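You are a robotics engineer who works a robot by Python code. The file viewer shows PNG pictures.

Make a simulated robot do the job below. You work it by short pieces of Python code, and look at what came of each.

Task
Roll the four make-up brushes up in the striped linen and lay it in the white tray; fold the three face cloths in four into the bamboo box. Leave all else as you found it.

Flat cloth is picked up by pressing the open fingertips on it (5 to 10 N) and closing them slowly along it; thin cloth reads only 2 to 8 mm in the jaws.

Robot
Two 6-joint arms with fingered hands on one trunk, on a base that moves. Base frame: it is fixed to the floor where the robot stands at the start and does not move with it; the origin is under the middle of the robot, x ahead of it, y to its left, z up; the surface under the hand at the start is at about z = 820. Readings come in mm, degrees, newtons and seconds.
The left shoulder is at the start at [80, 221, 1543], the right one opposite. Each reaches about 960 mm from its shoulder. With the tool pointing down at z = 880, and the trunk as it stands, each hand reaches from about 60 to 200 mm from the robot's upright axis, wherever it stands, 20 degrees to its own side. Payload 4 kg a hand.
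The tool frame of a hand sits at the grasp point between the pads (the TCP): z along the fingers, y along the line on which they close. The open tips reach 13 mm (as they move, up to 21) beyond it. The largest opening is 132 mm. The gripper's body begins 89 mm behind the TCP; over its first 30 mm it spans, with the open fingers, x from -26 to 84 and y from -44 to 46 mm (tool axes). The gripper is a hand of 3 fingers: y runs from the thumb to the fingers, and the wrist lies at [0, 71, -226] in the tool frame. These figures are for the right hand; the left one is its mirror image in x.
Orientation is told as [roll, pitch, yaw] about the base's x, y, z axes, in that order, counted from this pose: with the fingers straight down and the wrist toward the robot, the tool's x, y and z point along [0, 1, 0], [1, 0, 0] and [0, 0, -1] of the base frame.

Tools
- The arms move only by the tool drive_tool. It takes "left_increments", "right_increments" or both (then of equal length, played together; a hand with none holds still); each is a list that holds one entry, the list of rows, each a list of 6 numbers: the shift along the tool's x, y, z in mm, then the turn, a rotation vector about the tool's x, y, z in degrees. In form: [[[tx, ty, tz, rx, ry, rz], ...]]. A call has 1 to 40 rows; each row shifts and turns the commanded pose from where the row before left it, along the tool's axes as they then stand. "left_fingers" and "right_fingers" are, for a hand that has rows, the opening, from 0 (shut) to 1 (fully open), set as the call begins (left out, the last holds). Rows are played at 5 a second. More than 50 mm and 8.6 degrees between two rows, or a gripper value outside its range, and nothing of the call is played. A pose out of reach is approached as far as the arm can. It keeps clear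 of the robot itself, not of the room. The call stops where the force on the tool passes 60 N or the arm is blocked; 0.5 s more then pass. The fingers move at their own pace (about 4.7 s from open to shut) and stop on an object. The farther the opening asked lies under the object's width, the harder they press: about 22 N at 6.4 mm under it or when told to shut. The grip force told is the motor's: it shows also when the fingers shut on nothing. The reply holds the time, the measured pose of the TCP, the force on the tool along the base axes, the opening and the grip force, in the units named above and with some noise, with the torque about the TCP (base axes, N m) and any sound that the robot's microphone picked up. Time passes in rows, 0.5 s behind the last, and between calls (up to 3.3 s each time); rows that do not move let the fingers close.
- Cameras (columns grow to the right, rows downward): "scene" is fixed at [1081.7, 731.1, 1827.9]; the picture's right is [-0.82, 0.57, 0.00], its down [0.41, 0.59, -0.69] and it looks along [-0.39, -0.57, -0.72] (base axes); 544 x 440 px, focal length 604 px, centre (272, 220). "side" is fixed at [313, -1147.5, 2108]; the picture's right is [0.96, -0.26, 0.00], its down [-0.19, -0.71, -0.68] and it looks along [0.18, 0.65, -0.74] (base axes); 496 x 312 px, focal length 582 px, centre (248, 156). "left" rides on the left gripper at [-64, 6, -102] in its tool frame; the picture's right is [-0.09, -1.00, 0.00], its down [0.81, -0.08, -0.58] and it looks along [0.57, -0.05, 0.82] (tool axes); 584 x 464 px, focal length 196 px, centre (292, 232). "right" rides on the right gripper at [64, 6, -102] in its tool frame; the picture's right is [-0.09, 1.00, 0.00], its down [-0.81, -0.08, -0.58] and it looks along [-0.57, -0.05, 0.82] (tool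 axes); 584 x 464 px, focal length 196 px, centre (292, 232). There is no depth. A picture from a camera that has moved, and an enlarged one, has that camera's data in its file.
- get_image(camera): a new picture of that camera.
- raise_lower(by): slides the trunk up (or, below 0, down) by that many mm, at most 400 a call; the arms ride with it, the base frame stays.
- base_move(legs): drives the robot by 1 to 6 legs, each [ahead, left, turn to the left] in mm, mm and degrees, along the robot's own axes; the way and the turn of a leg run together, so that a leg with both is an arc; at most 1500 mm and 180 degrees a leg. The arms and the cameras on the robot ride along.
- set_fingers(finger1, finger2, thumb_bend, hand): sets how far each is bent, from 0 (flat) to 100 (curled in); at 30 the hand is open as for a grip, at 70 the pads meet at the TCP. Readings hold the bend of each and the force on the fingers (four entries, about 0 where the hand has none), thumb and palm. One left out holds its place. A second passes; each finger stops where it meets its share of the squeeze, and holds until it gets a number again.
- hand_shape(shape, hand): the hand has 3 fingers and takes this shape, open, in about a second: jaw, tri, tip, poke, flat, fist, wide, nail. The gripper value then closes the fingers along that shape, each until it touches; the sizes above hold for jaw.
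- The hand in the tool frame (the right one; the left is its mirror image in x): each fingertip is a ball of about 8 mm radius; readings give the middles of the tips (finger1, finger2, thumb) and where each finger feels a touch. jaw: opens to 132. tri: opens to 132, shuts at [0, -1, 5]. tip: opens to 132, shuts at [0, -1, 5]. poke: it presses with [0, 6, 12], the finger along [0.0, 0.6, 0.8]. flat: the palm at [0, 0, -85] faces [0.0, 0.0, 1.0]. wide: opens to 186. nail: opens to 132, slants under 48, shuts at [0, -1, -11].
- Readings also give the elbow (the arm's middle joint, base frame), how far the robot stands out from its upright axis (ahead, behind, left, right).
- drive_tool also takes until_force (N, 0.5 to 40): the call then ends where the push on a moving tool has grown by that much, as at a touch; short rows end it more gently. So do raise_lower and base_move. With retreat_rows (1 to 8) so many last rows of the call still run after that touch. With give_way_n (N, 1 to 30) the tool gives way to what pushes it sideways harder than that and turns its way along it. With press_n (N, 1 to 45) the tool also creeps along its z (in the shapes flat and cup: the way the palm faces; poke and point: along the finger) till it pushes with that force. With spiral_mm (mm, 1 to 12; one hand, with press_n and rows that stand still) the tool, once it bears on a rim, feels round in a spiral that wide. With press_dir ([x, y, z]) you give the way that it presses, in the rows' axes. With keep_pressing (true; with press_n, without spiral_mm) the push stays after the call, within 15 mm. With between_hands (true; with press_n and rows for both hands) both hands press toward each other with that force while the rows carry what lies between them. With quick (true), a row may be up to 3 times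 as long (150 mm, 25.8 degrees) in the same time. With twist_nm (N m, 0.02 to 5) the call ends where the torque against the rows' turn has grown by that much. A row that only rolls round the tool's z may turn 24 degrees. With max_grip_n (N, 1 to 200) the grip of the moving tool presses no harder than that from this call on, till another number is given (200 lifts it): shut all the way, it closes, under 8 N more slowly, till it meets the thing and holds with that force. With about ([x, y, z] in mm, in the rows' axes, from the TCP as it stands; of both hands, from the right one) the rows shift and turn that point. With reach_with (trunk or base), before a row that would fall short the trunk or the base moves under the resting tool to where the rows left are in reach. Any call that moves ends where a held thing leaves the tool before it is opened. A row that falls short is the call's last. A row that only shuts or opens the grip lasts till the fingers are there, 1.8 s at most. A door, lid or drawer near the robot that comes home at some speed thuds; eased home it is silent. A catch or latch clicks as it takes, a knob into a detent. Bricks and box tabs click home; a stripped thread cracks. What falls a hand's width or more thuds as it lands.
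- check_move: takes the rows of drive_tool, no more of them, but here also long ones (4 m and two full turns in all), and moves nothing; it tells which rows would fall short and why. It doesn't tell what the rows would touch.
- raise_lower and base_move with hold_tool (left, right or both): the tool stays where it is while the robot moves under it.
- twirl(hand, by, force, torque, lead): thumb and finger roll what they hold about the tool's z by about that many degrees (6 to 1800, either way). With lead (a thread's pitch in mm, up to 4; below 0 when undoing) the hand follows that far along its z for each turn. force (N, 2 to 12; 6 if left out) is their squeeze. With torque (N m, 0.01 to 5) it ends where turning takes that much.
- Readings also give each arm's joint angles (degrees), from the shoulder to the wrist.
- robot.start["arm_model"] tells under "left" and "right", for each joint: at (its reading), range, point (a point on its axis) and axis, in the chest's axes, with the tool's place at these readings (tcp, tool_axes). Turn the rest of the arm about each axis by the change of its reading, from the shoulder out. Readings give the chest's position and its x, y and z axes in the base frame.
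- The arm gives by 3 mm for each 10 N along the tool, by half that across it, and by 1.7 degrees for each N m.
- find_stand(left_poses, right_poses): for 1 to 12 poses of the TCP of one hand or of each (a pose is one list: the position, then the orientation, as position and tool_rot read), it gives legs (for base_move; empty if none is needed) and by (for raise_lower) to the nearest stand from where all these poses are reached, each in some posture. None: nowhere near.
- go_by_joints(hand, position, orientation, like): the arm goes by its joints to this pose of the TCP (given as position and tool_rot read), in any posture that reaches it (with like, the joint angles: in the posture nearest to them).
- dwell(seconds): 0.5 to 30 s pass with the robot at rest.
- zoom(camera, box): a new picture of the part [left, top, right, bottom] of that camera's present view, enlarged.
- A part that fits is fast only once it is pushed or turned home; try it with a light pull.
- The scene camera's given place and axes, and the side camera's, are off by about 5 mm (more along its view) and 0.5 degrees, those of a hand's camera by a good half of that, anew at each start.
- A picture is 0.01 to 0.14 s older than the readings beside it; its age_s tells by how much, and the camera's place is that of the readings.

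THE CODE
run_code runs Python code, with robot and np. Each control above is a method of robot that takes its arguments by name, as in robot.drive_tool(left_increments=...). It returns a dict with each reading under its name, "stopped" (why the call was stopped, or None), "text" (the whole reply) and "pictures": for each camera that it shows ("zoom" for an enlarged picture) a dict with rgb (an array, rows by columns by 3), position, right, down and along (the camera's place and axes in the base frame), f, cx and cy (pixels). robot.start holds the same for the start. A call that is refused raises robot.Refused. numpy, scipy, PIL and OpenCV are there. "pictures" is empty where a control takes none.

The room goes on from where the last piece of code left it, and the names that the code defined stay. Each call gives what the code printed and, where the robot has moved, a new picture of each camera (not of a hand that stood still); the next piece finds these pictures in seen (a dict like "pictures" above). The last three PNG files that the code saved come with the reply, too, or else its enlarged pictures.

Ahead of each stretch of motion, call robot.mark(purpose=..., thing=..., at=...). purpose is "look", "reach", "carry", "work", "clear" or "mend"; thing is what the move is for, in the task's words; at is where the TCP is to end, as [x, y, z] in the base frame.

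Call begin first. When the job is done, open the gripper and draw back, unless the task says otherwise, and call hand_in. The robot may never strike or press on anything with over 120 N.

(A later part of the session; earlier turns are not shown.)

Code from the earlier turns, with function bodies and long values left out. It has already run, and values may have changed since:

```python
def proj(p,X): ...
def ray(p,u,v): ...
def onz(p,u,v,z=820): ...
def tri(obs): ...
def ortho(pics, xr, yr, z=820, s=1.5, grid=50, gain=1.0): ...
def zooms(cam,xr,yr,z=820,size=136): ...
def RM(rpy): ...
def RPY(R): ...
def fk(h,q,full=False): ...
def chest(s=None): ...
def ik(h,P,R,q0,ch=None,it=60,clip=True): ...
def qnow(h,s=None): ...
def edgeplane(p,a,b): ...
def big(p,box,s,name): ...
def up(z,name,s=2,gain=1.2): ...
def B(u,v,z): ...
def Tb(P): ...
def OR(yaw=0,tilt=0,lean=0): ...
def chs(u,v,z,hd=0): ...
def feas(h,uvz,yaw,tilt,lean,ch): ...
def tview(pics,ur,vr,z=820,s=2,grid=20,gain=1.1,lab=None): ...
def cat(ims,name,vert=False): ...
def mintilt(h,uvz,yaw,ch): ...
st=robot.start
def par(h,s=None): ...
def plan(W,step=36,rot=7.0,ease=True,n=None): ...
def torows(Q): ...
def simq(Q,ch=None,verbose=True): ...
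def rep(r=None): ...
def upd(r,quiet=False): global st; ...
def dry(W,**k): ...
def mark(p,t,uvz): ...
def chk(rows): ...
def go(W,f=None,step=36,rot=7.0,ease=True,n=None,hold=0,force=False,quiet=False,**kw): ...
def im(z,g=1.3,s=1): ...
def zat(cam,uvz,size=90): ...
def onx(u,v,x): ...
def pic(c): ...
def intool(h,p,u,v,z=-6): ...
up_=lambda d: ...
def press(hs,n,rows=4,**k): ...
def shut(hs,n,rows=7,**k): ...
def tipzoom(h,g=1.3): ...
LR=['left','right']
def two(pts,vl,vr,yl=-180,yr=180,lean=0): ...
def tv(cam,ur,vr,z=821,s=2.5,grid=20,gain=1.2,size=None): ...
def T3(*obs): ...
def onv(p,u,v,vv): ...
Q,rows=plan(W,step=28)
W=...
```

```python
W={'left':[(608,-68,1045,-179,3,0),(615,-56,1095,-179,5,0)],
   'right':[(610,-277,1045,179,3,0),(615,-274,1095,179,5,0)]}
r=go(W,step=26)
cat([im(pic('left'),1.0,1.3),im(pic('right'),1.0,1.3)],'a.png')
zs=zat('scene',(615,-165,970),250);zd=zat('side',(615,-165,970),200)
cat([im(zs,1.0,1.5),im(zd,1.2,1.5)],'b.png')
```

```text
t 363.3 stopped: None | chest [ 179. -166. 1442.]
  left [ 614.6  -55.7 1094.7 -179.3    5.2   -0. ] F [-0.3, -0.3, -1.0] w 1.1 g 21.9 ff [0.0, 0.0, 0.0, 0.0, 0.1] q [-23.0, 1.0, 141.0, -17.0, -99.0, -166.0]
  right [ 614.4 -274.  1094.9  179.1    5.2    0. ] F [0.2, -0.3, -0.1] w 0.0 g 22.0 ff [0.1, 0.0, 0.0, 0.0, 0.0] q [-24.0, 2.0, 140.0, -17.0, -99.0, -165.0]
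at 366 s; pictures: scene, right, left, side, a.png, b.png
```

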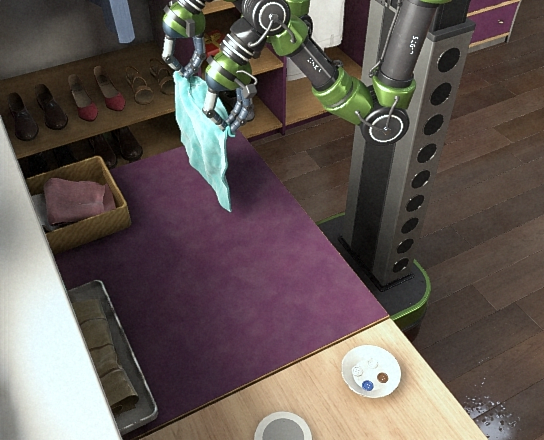

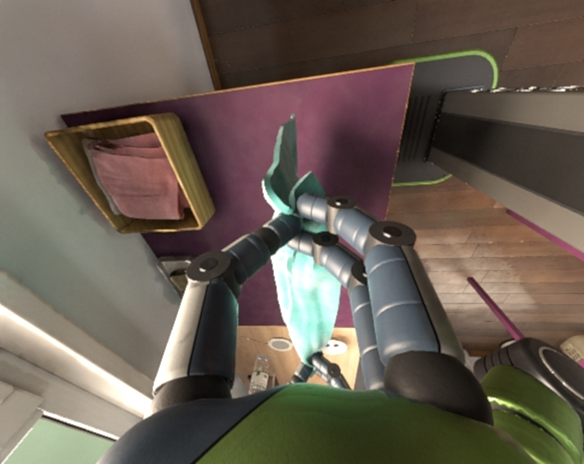

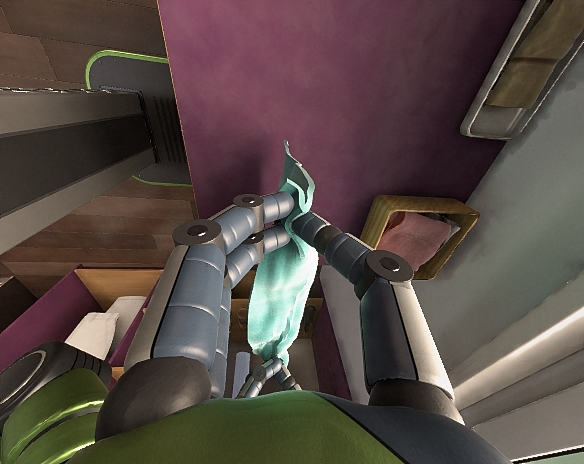

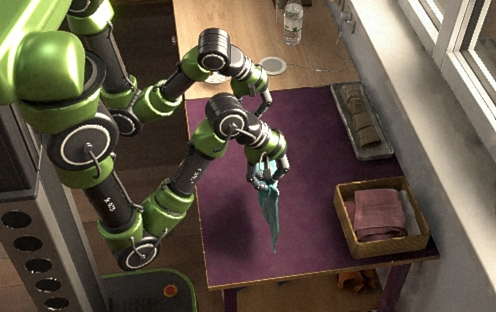

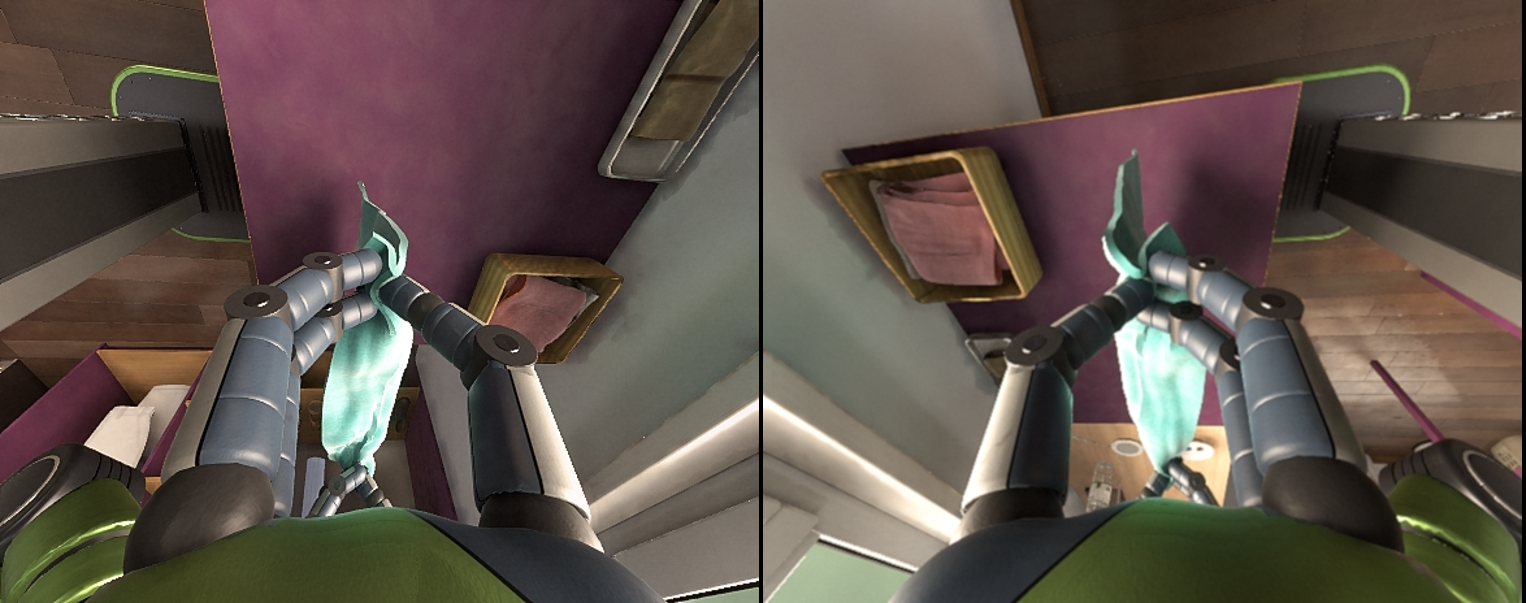

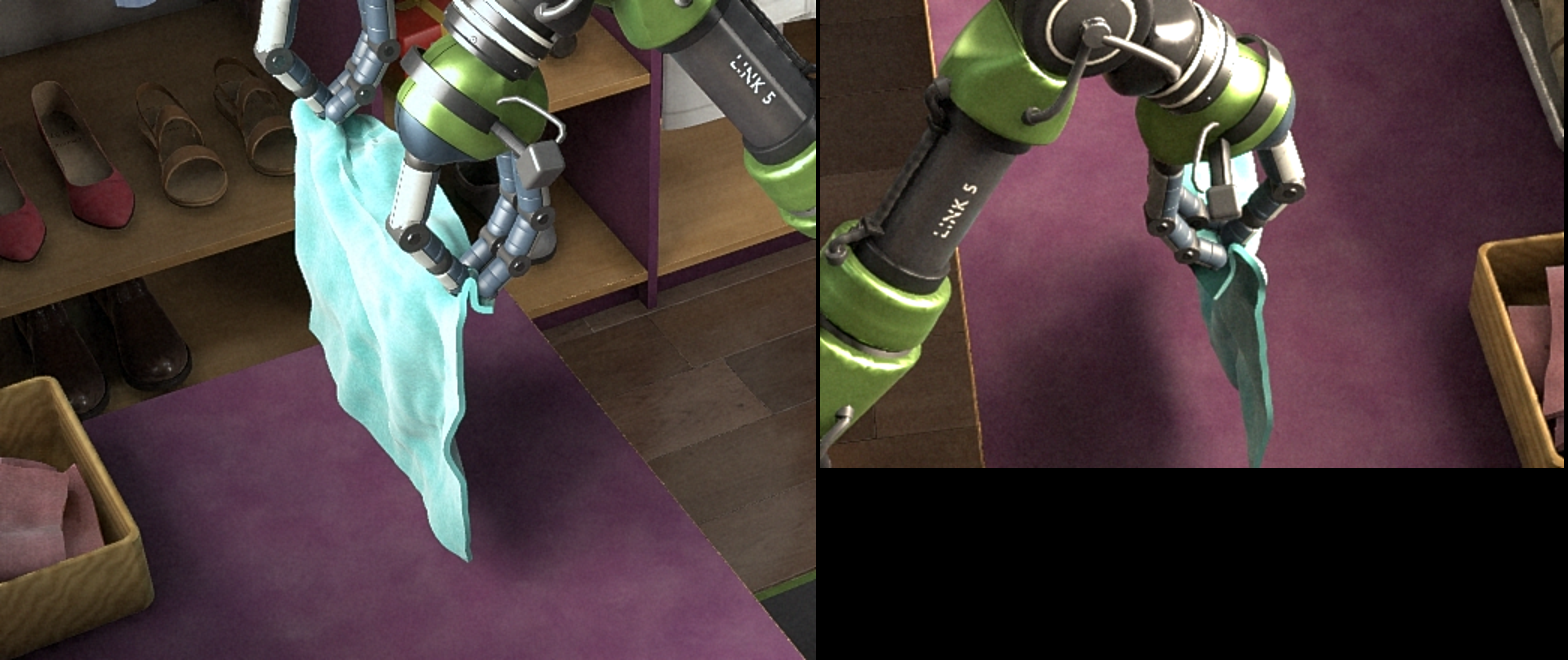

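```python
W={'left':[(610,-55,1066,-179,5,0),(682,-53,1036,-179,3,0),(733,-53,990,-179,0,0),(777,-53,944,-179,0,0)],
   'right':[(610,-275,1066,179,5,0),(682,-277,1036,179,3,0),(733,-277,990,179,0,0),(777,-277,944,179,0,0)]}
Q,rows=plan(W,step=22)
if simq(Q):
    mark('work','teal face cloth: lay the lower half',(777,-277,944))
    r=go(W,step=22)
    cat([tv('scene',(580,820),(-340,0),z=824,s=2.2,gain=1.0),tv('side',(580,820),(-340,0),z=824,s=2.2,gain=1.1)],'a.png')
    cat([tv('left',(580,820),(-340,0),z=824,s=2.2,gain=1.1),tv('right',(580,820),(-340,0),z=824,s=2.2,gain=1.1)],'b.png')
```

```text
left 13 rows; margins [ 85.  63.   7. 148.  19.   6.] err 0.0 end [ -13.   14.   95.  -10.  -71. -166.] maxstep 5.0
right 13 rows; margins [ 84.  64.   8. 147.  19.   6.] err 0.0 end [ -14.   15.   95.  -10.  -71. -165.] maxstep 5.0
t 369.4 stopped: None | chest [ 180. -166. 1442.]
  left [ 776.9  -52.8  944.5 -178.7    0.    -0.1] F [-0.9, 0.5, -0.2] w 1.1 g 22.3 ff [0.0, 0.1, 0.0, 0.0, 0.0] q [-14.0, 14.0, 97.0, -10.0, -72.0, -165.0]
  right [ 777.4 -276.7  944.3  179.    -0.    -0.1] F [-0.5, 0.0, 0.6] w 0.0 g 22.1 ff [0.0, 0.0, 0.0, 0.0, 0.0] q [-14.0, 14.0, 96.0, -10.0, -71.0, -165.0]
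at 369 s; pictures: scene, right, left, side, a.png, b.png
```

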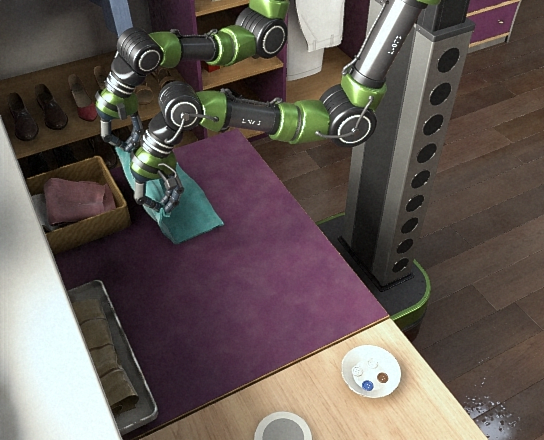

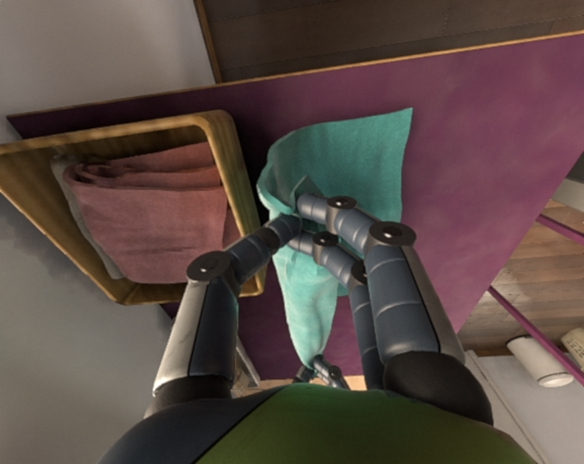

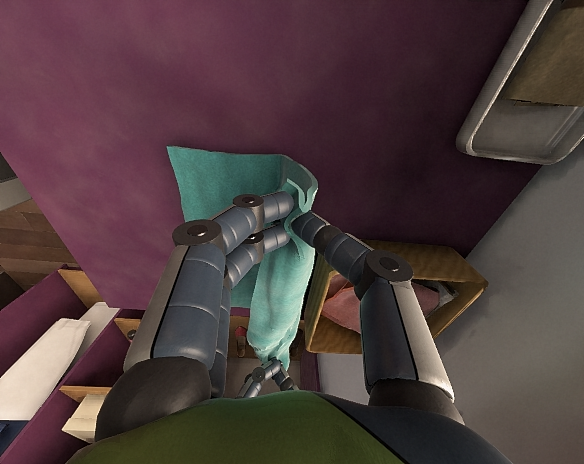

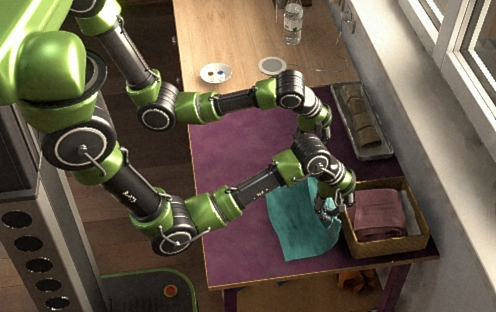

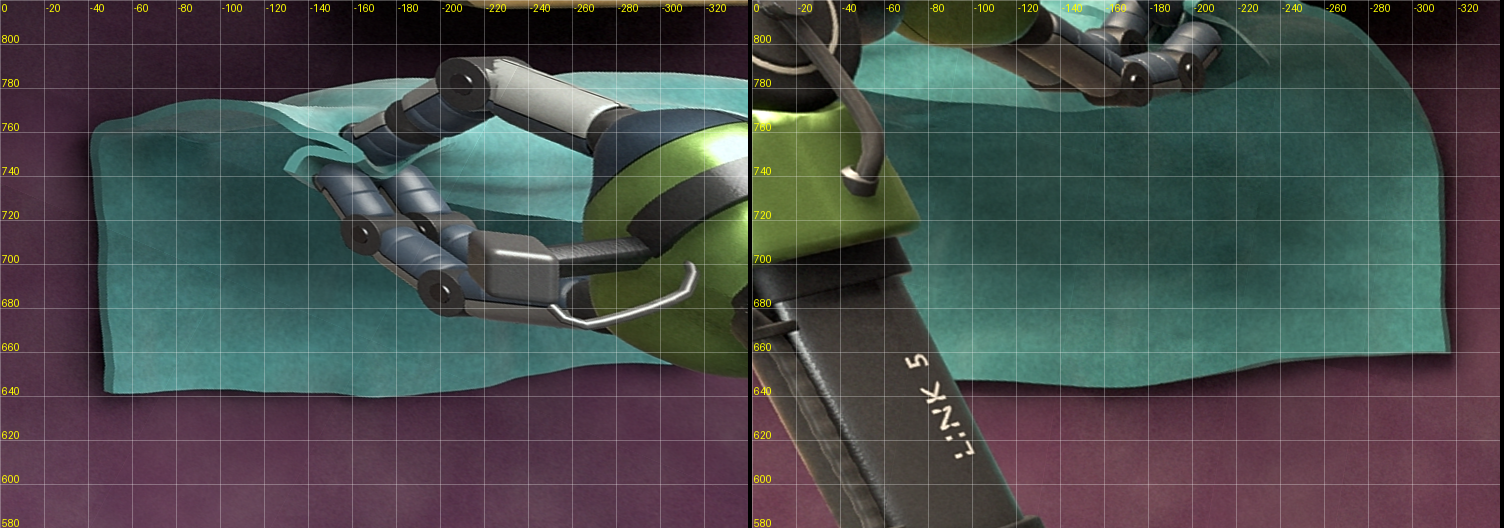

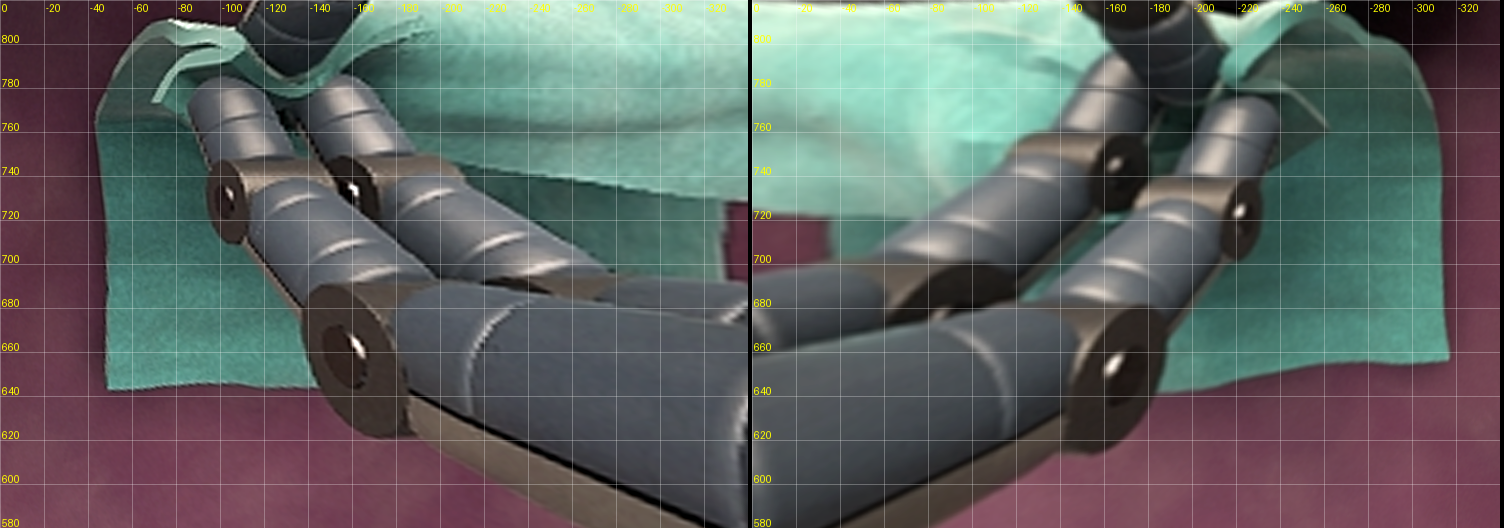

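```python
W={'left':[(750,-57,930,-179,0,0),(702,-64,900,-178,0,0),(672,-68,865,-177,0,0),(670,-68,844.5,-177,0,0)],
   'right':[(756,-283,930,179,0,0),(715,-292,900,181,0,0),(688,-297,865,182,0,0),(686,-297,844.5,182,0,0)]}
Q,rows=plan(W,step=19)
if simq(Q):
    mark('work','teal face cloth: first fold',(686,-297,844))
    r=go(W,step=19)
    cat([im(zat('scene',(715,-180,835),170),1.1,1.5),im(zat('side',(715,-180,835),140),1.2,1.5)],'a.png')
    cat([im(pic('left'),1.1,1.3),im(pic('right'),1.1,1.3)],'b.png')
```

```text
left 10 rows; margins [ 87.  63.  43. 147.  44.   7.] err 0.0 end [ -20.   -3.   99.  -17.  -60. -153.] maxstep 2.0
right 10 rows; margins [ 93.  64.  45. 154.  44.   5.] err 0.0 end [ -14.   -2.   98.   -9.  -58. -166.] maxstep 2.0
t 372.0 stopped: None | chest [ 179. -166. 1442.]
  left [ 670.5  -67.9  844.5 -177.1    0.1    0. ] F [-0.9, -1.9, 1.0] w 1.1 g 22.4 ff [0.1, 0.0, 0.0, 0.0, 0.1] q [-20.0, -3.0, 100.0, -17.0, -60.0, -153.0]
  right [ 685.4 -296.8  844.5  181.9   -0.1   -0. ] F [0.7, 1.6, 0.4] w 0.0 g 22.1 ff [0.0, 0.0, 0.1, 0.0, 0.0] q [-14.0, -2.0, 99.0, -9.0, -58.0, -166.0]
at 372 s; pictures: scene, right, left, side, a.png, b.png
```

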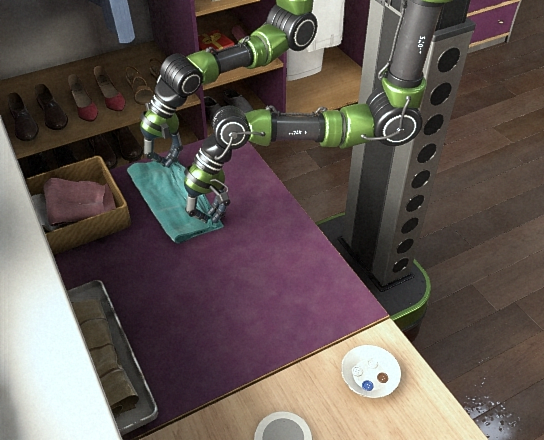

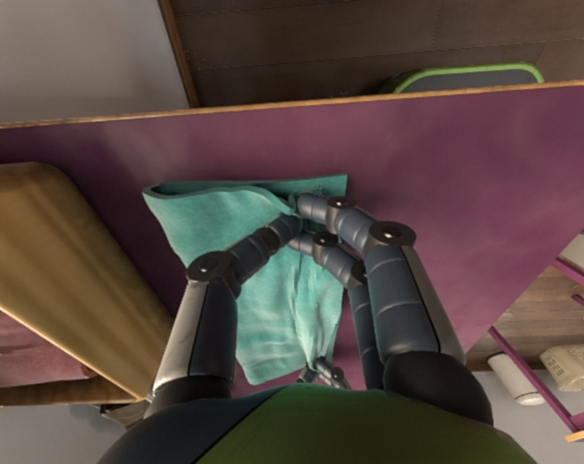

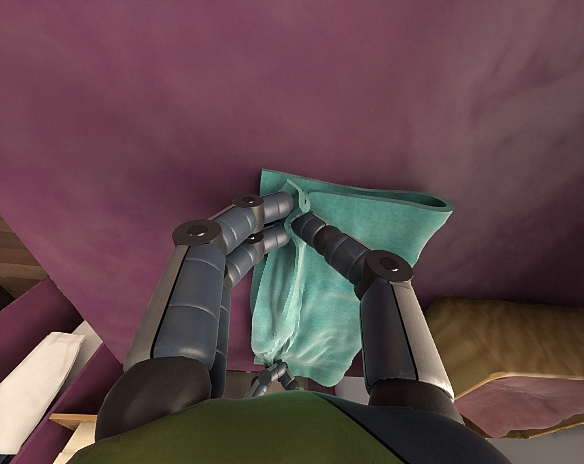

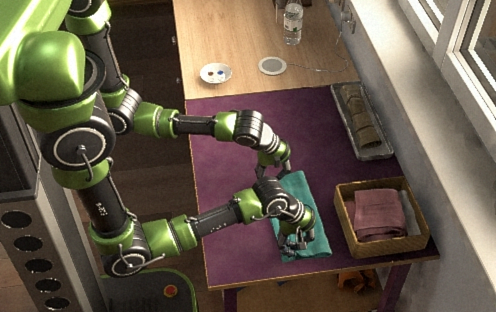

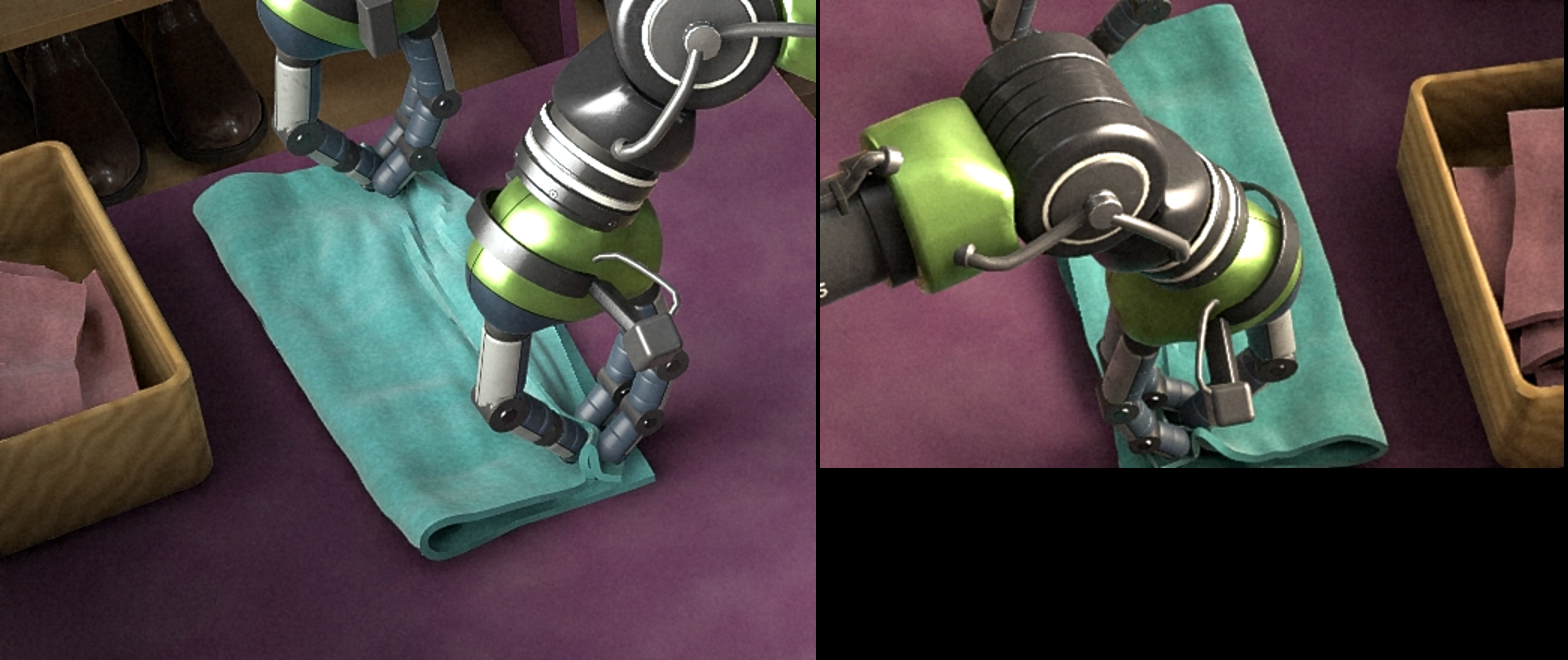

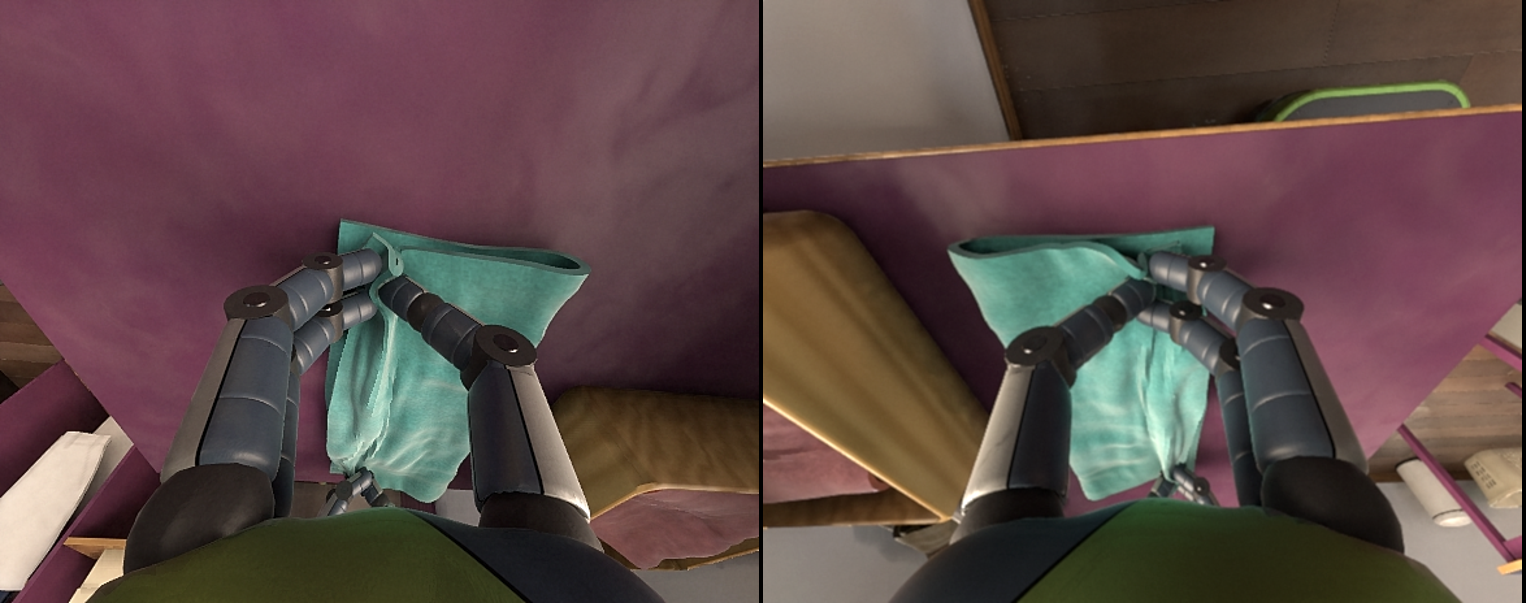

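```python
mark('clear','teal face cloth',(686,-297,845))
r=go({'left':[(670,-68,845,-177,0,0)],'right':[(685,-297,845,182,0,0)]},f={'left':34,'right':34},n=6,ease=False)
W={'left':[(670,-67,870,-177,0,0),(690,0,910,-173,0,0),(710,65,925,-165,0,0)],
   'right':[(685,-296,872,180,0,0),(703,-235,897,133,1,0),(716,-171,878,94,0,0)]}
Q,rows=plan(W,step=30,rot=7.8)
print(chk(rows)[:100])
if simq(Q):
    mark('reach','teal face cloth, middle of the strip',(716,-171,878))
    r=go(W,step=30,rot=7.8)
    cat([tv('scene',(620,820),(-350,-10),z=828,s=2.2,gain=1.1),tv('side',(620,820),(-350,-10),z=828,s=2.2,gain=1.2)],'a.png')
    cat([tv('right',(620,820),(-350,-10),z=828,s=2.2,gain=1.1),im(pic('right'),1.1,1)],'b.png')
```

```text
t 373.9 stopped: None | chest [ 179. -166. 1442.]
  left [ 670.1  -68.1  844.7 -177.1    0.1    0. ] F [-0.5, -0.2, 0.3] w 32.0 g 0.1 ff [0.0, 0.0, 0.0, 0.0, 0.0] q [-20.0, -3.0, 100.0, -17.0, -60.0, -153.0]
  right [ 685.4 -297.2  844.9  182.    -0.1   -0. ] F [0.7, 0.4, 0.7] w 34.2 g 0.2 ff [0.1, 0.2, 0.0, 0.0, 0.0] q [-14.0, -2.0, 99.0, -9.0, -58.0, -166.0]
every row is in reach
left fingertips at the last pose, as now bent (base frame): [[686.0, -6.0, 920
left 15 rows; margins [ 87.  64.  38. 148.  44.   8.] err 0.0 end [  -1.    2.  108.  -11.  -71. -164.] maxstep 2.0
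right 15 rows; margins [ 75.  65.  44. 123.   5.   6.] err 0.0 end [ -32.   26.   68.  -37. -110.  -70.] maxstep 9.0
t 378.2 stopped: None | chest [ 180. -165. 1442.]
  left [ 709.6   64.9  925.1 -164.7   -0.3    0.2] F [-0.2, 0.5, -0.4] w 32.0 g 0.0 ff [0.0, 0.0, 0.0, 0.0, 0.0] q [-1.0, 2.0, 109.0, -11.0, -72.0, -164.0]
  right [ 715.5 -170.5  877.9   94.     0.3   -0.2] F [0.0, 0.1, 0.5] w 33.8 g 0.1 ff [0.1, 0.0, 0.0, 0.0, 0.0] q [-33.0, 25.0, 70.0, -38.0, -111.0, -70.0]
at 378 s; pictures: scene, right, left, side, a.png, b.png
```

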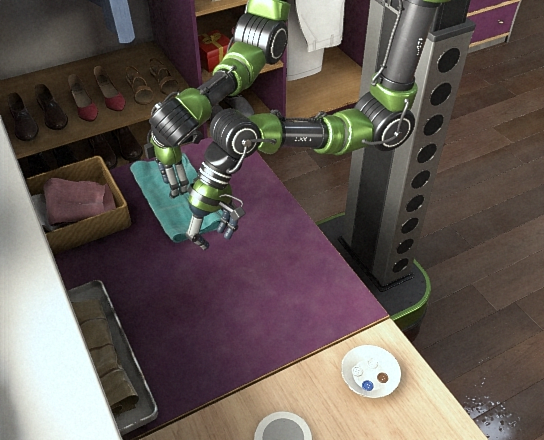

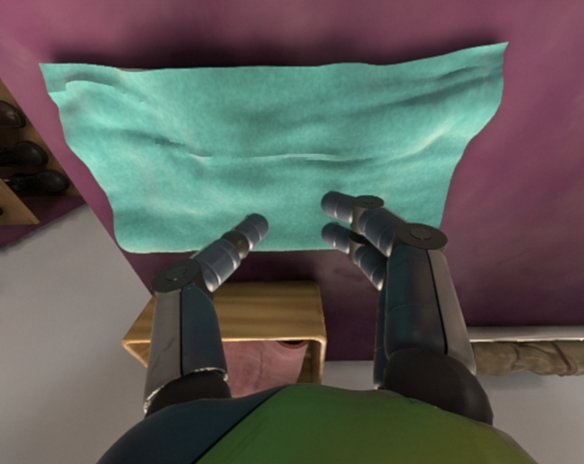

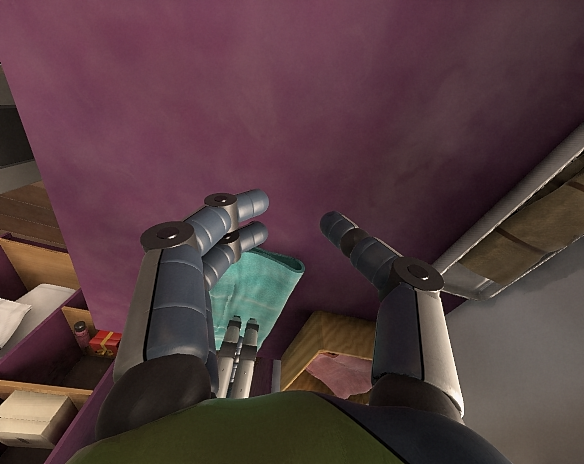

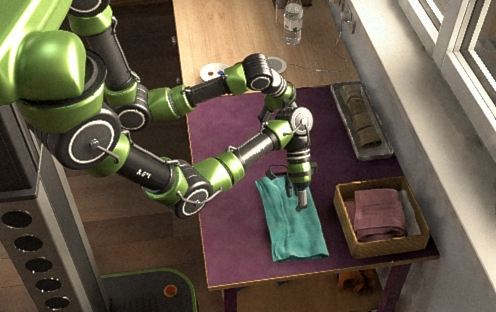

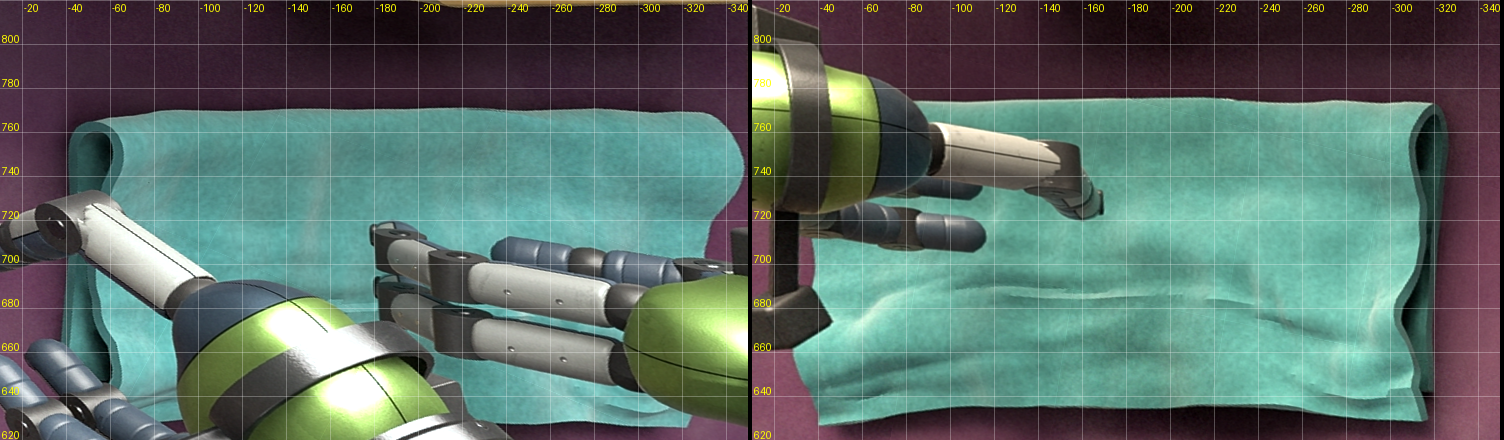

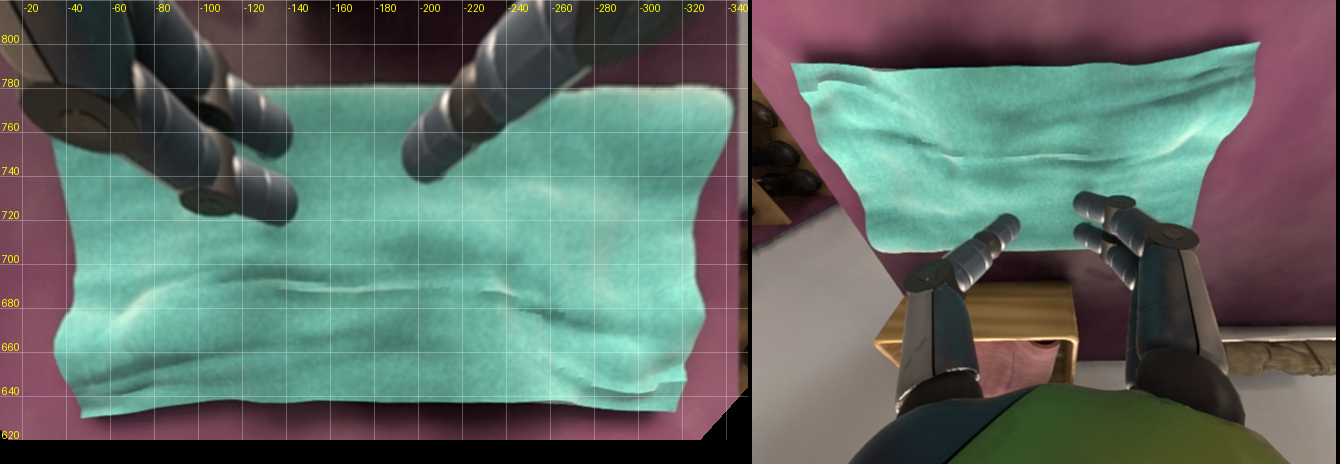

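```python
mark('reach','teal face cloth, middle of the strip',(703,-171,842))
r=go({'right':[(703,-171.5,844.5,90.5,0,0)]},f={'right':47},step=12)
press(['right'],8,rows=2)
shut(['right'],8,rows=8)
cat([im(zat('scene',(705,-180,835),170),1.1,1.5),im(zat('side',(705,-180,835),140),1.2,1.5)],'a.png')
W={'right':[(703,-173,880,94,2,0),(707,-178,935,107,6,0),(722,-198,1005,135,6,0),(755,-228,1028,165,5,0),(785,-238,1018,179,5,0)]}
Q,rows=plan(W,step=26);simq(Q);print(chk(rows)[:100])
```

```text
t 379.7 stopped: None | chest [ 180. -165. 1442.]
  left [ 709.7   64.8  925.2 -164.8   -0.3    0.2] F [0.1, 0.6, -0.5] w 32.0 g 0.0 ff [0.1, 0.1, 0.0, 0.0, 0.0] q [-1.0, 2.0, 109.0, -11.0, -72.0, -164.0]
  right [ 703.1 -172.1  844.2   90.8   -0.1    0.3] F [0.6, 0.2, 0.6] w 46.1 g 0.0 ff [0.0, 0.0, 0.1, 0.0, 0.0] q [-33.0, 24.0, 65.0, -35.0, -109.0, -64.0]
t 380.5 stopped: None | chest [ 180. -165. 1443.]
  left [ 709.5   64.8  925.3 -164.8   -0.3    0.2] F [0.0, 0.6, -0.6] w 32.0 g 0.2 ff [0.0, 0.0, 0.0, 0.0, 0.0] q [-1.0, 2.0, 109.0, -11.0, -72.0, -164.0]
  right [ 702.9 -171.9  840.6   90.8   -0.1    0.3] F [-0.1, 0.5, 2.3] w 46.1 g 0.0 ff [0.1, 0.1, 0.0, 0.0, 0.1] q [-33.0, 24.0, 65.0, -35.0, -108.0, -64.0]
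t 384.3 stopped: None | chest [ 179. -165. 1443.]
  left [ 709.5   64.8  925.4 -164.8   -0.3    0.2] F [-0.2, 0.8, -0.3] w 32.0 g 0.1 ff [0.0, 0.1, 0.0, 0.0, 0.0] q [-1.0, 2.0, 109.0, -11.0, -72.0, -164.0]
  right [ 703.2 -171.2  838.5   90.8    0.1    0.4] F [-0.4, 0.4, 9.4] w 7.6 g 22.4 ff [0.1, 0.1, 0.0, 0.0, 0.0] q [-33.0, 24.0, 64.0, -35.0, -108.0, -63.0]
right 16 rows; margins [ 73.  82.  41. 119.   4.   9.] err 0.0 end [ -19.   18.  102.  -14.  -77. -163.] maxstep 8.0
every row is in reach
right fingertips at the last pose, as now bent (base frame): [[744.0, -334.0,
at 384 s; pictures: scene, right, side, a.png
```

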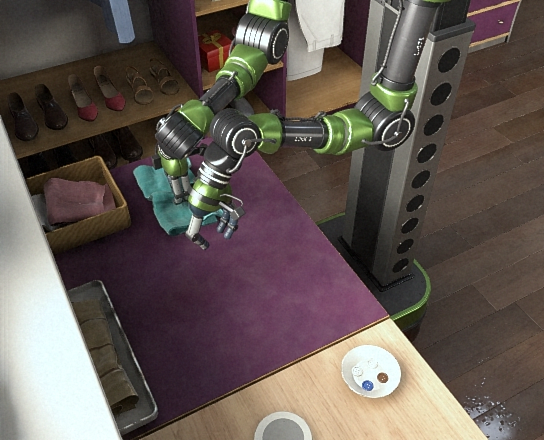

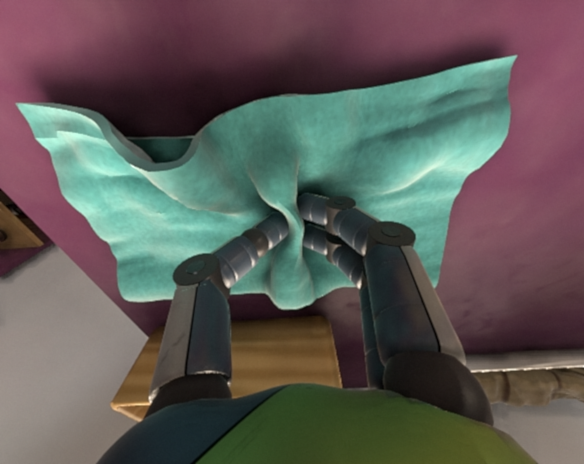

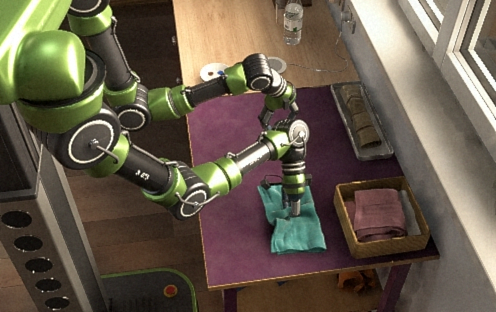

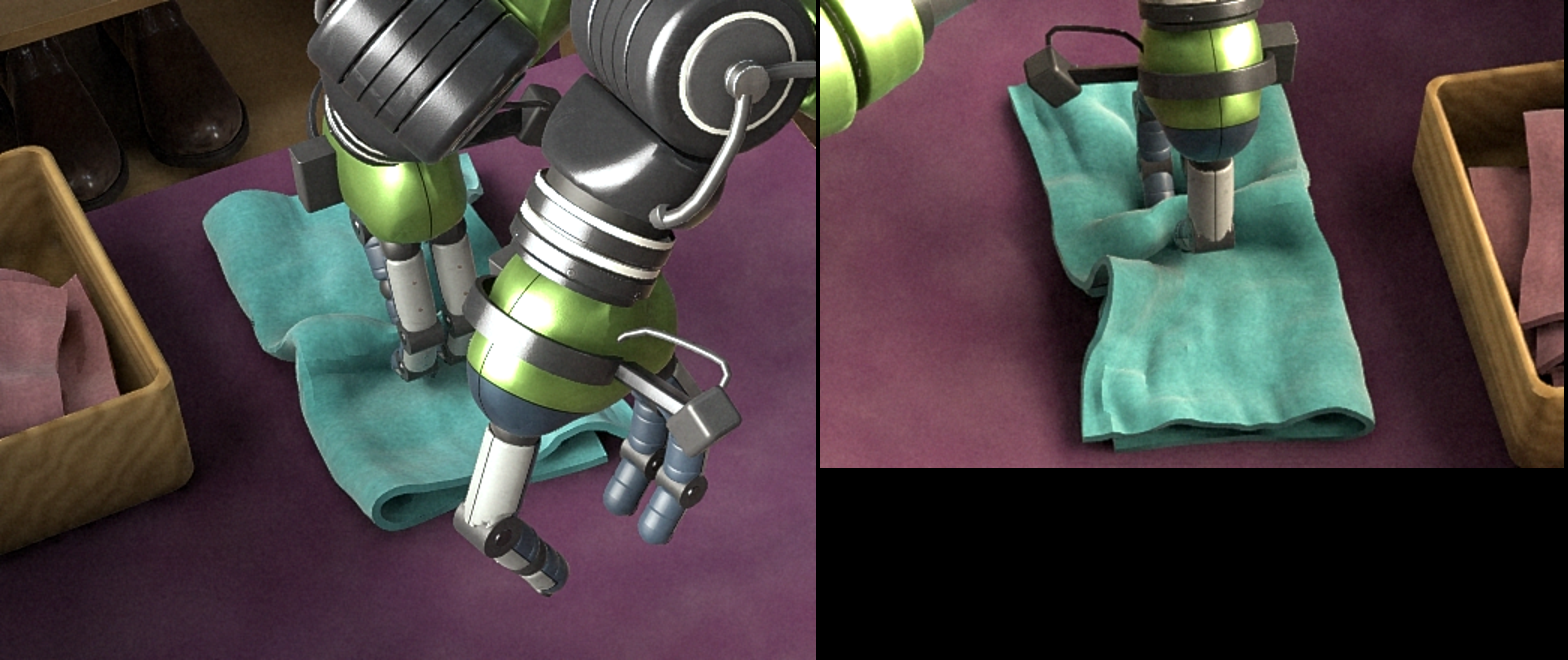

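```python
mark('work','teal face cloth: second fold',(785,-238,1018))
r=go(W,step=26)
zd=zat('side',(785,-238,945),110);zs=zat('scene',(785,-238,945),150)
cat([im(zd,1.3,1.5),im(zs,1.2,1.5)],'b.png')
cat([im(zat('side',(930,-240,865),100),1.8,1.5),im(pic('right'),1.2,1.3)],'a.png')
```

```text
t 387.9 stopped: None | chest [ 180. -165. 1442.]
  left [ 709.6   64.5  925.3 -164.8   -0.3    0.2] F [0.0, 0.3, -0.3] w 32.0 g 0.0 ff [0.1, 0.0, 0.1, 0.0, 0.0] q [-1.0, 2.0, 109.0, -11.0, -72.0, -164.0]
  right [ 785.5 -239.  1015.2  179.     5.1   -0.2] F [0.5, 0.1, 0.3] w 6.5 g 21.5 ff [0.0, 0.0, 0.0, 0.0, 0.0] q [-19.0, 17.0, 103.0, -14.0, -77.0, -162.0]
at 389 s; pictures: scene, right, side, b.png, a.png
```

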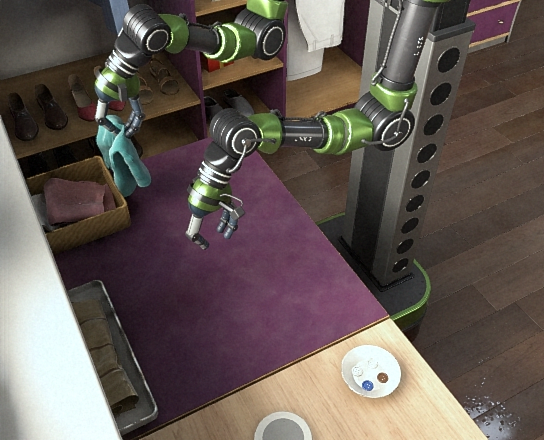

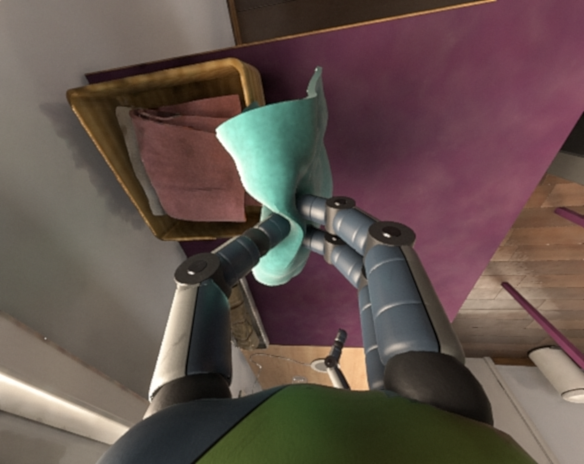

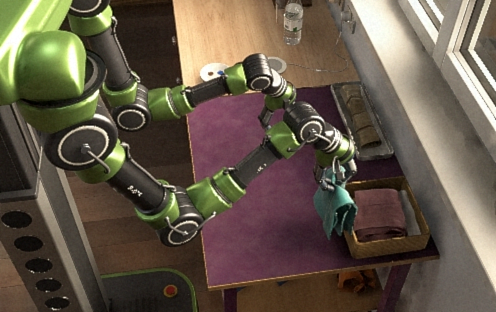

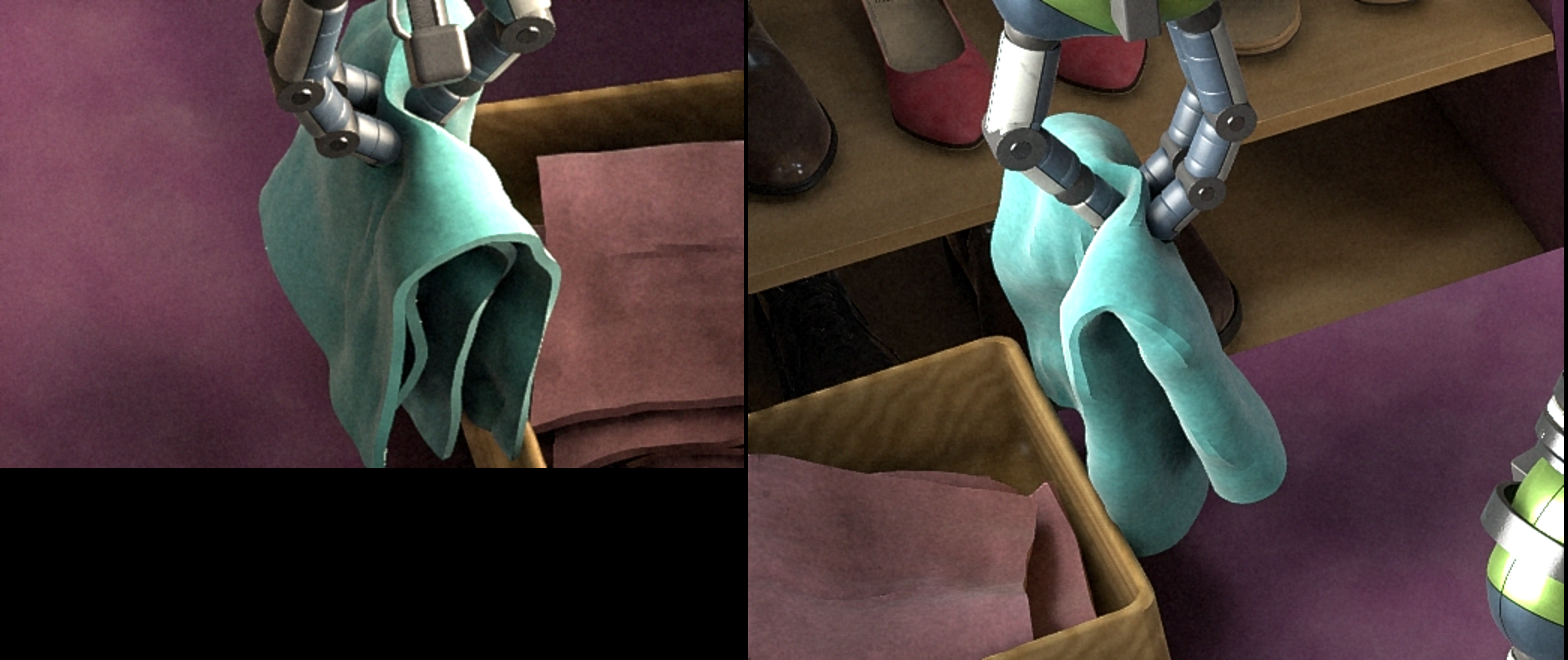

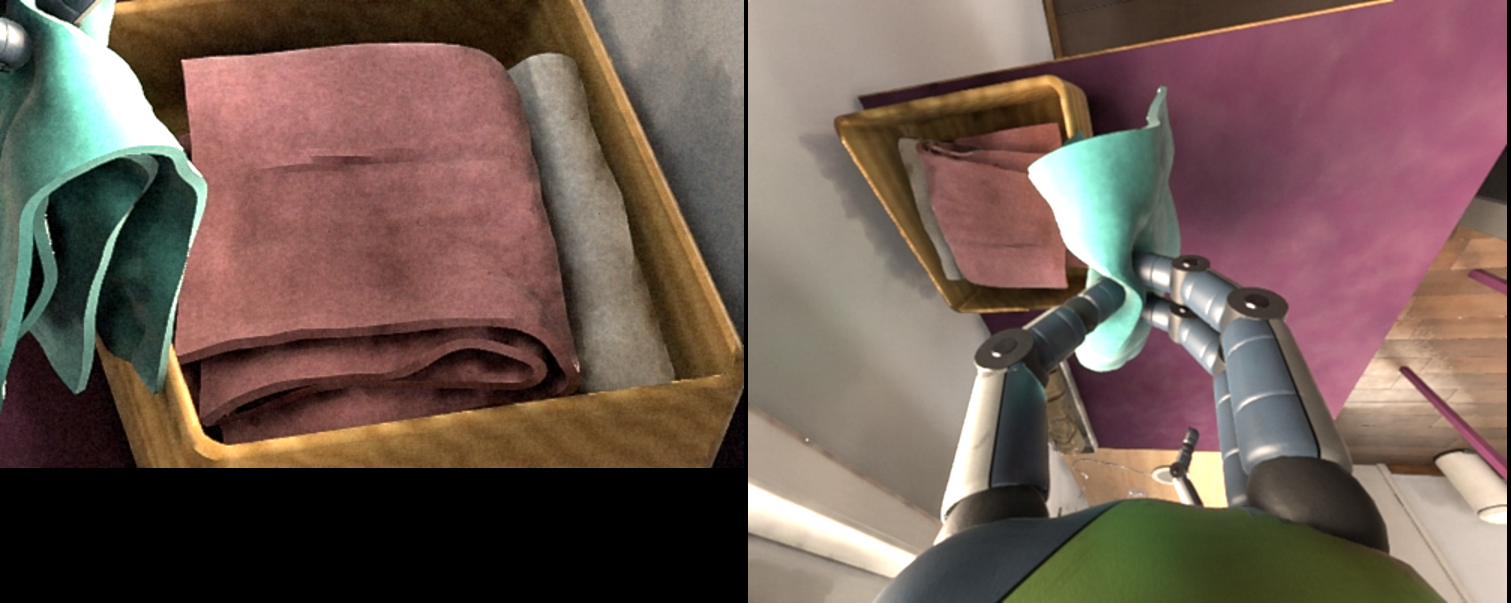

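```python
W={'right':[(790,-235,988,179,5,0),(828,-232,968,179,6,0),(868,-232,955,179,7,0),(897,-232,934,179,8,0),(925,-232,914,179,10,0),(950,-232,907,179,11,0),(979,-232,906,179,13,0)]}
Q,rows=plan(W,step=18)
if simq(Q):
    mark('carry','folded teal face cloth into the bamboo box',(979,-232,906))
    r=go(W,step=18)
    cat([im(zat('side',(930,-245,885),100),1.7,1.5),im(zat('scene',(930,-220,885),125),1.7,1.5)],'b.png')
    im(pic('right'),1.4,1.5).save('a.png')
```

```text
right 15 rows; margins [ 88.  78.  31. 139.  40.  10.] err 0.0 end [ -15.   46.   33.  -25.  -30. -148.] maxstep 7.0
t 392.3 stopped: None | chest [ 181. -165. 1442.]
  left [ 709.5   64.6  925.3 -164.8   -0.3    0.2] F [-0.2, 0.3, -0.3] w 32.0 g 0.0 ff [0.1, 0.1, 0.1, 0.0, 0.1] q [-1.0, 2.0, 109.0, -11.0, -72.0, -164.0]
  right [ 978.1 -231.8  904.2  179.    12.7   -0.1] F [-1.5, -0.3, 1.1] w 6.5 g 21.9 ff [0.0, 0.1, 0.0, 0.1, 0.0] q [-15.0, 44.0, 37.0, -24.0, -32.0, -150.0]
at 393 s; pictures: scene, right, side, b.png, a.png
```

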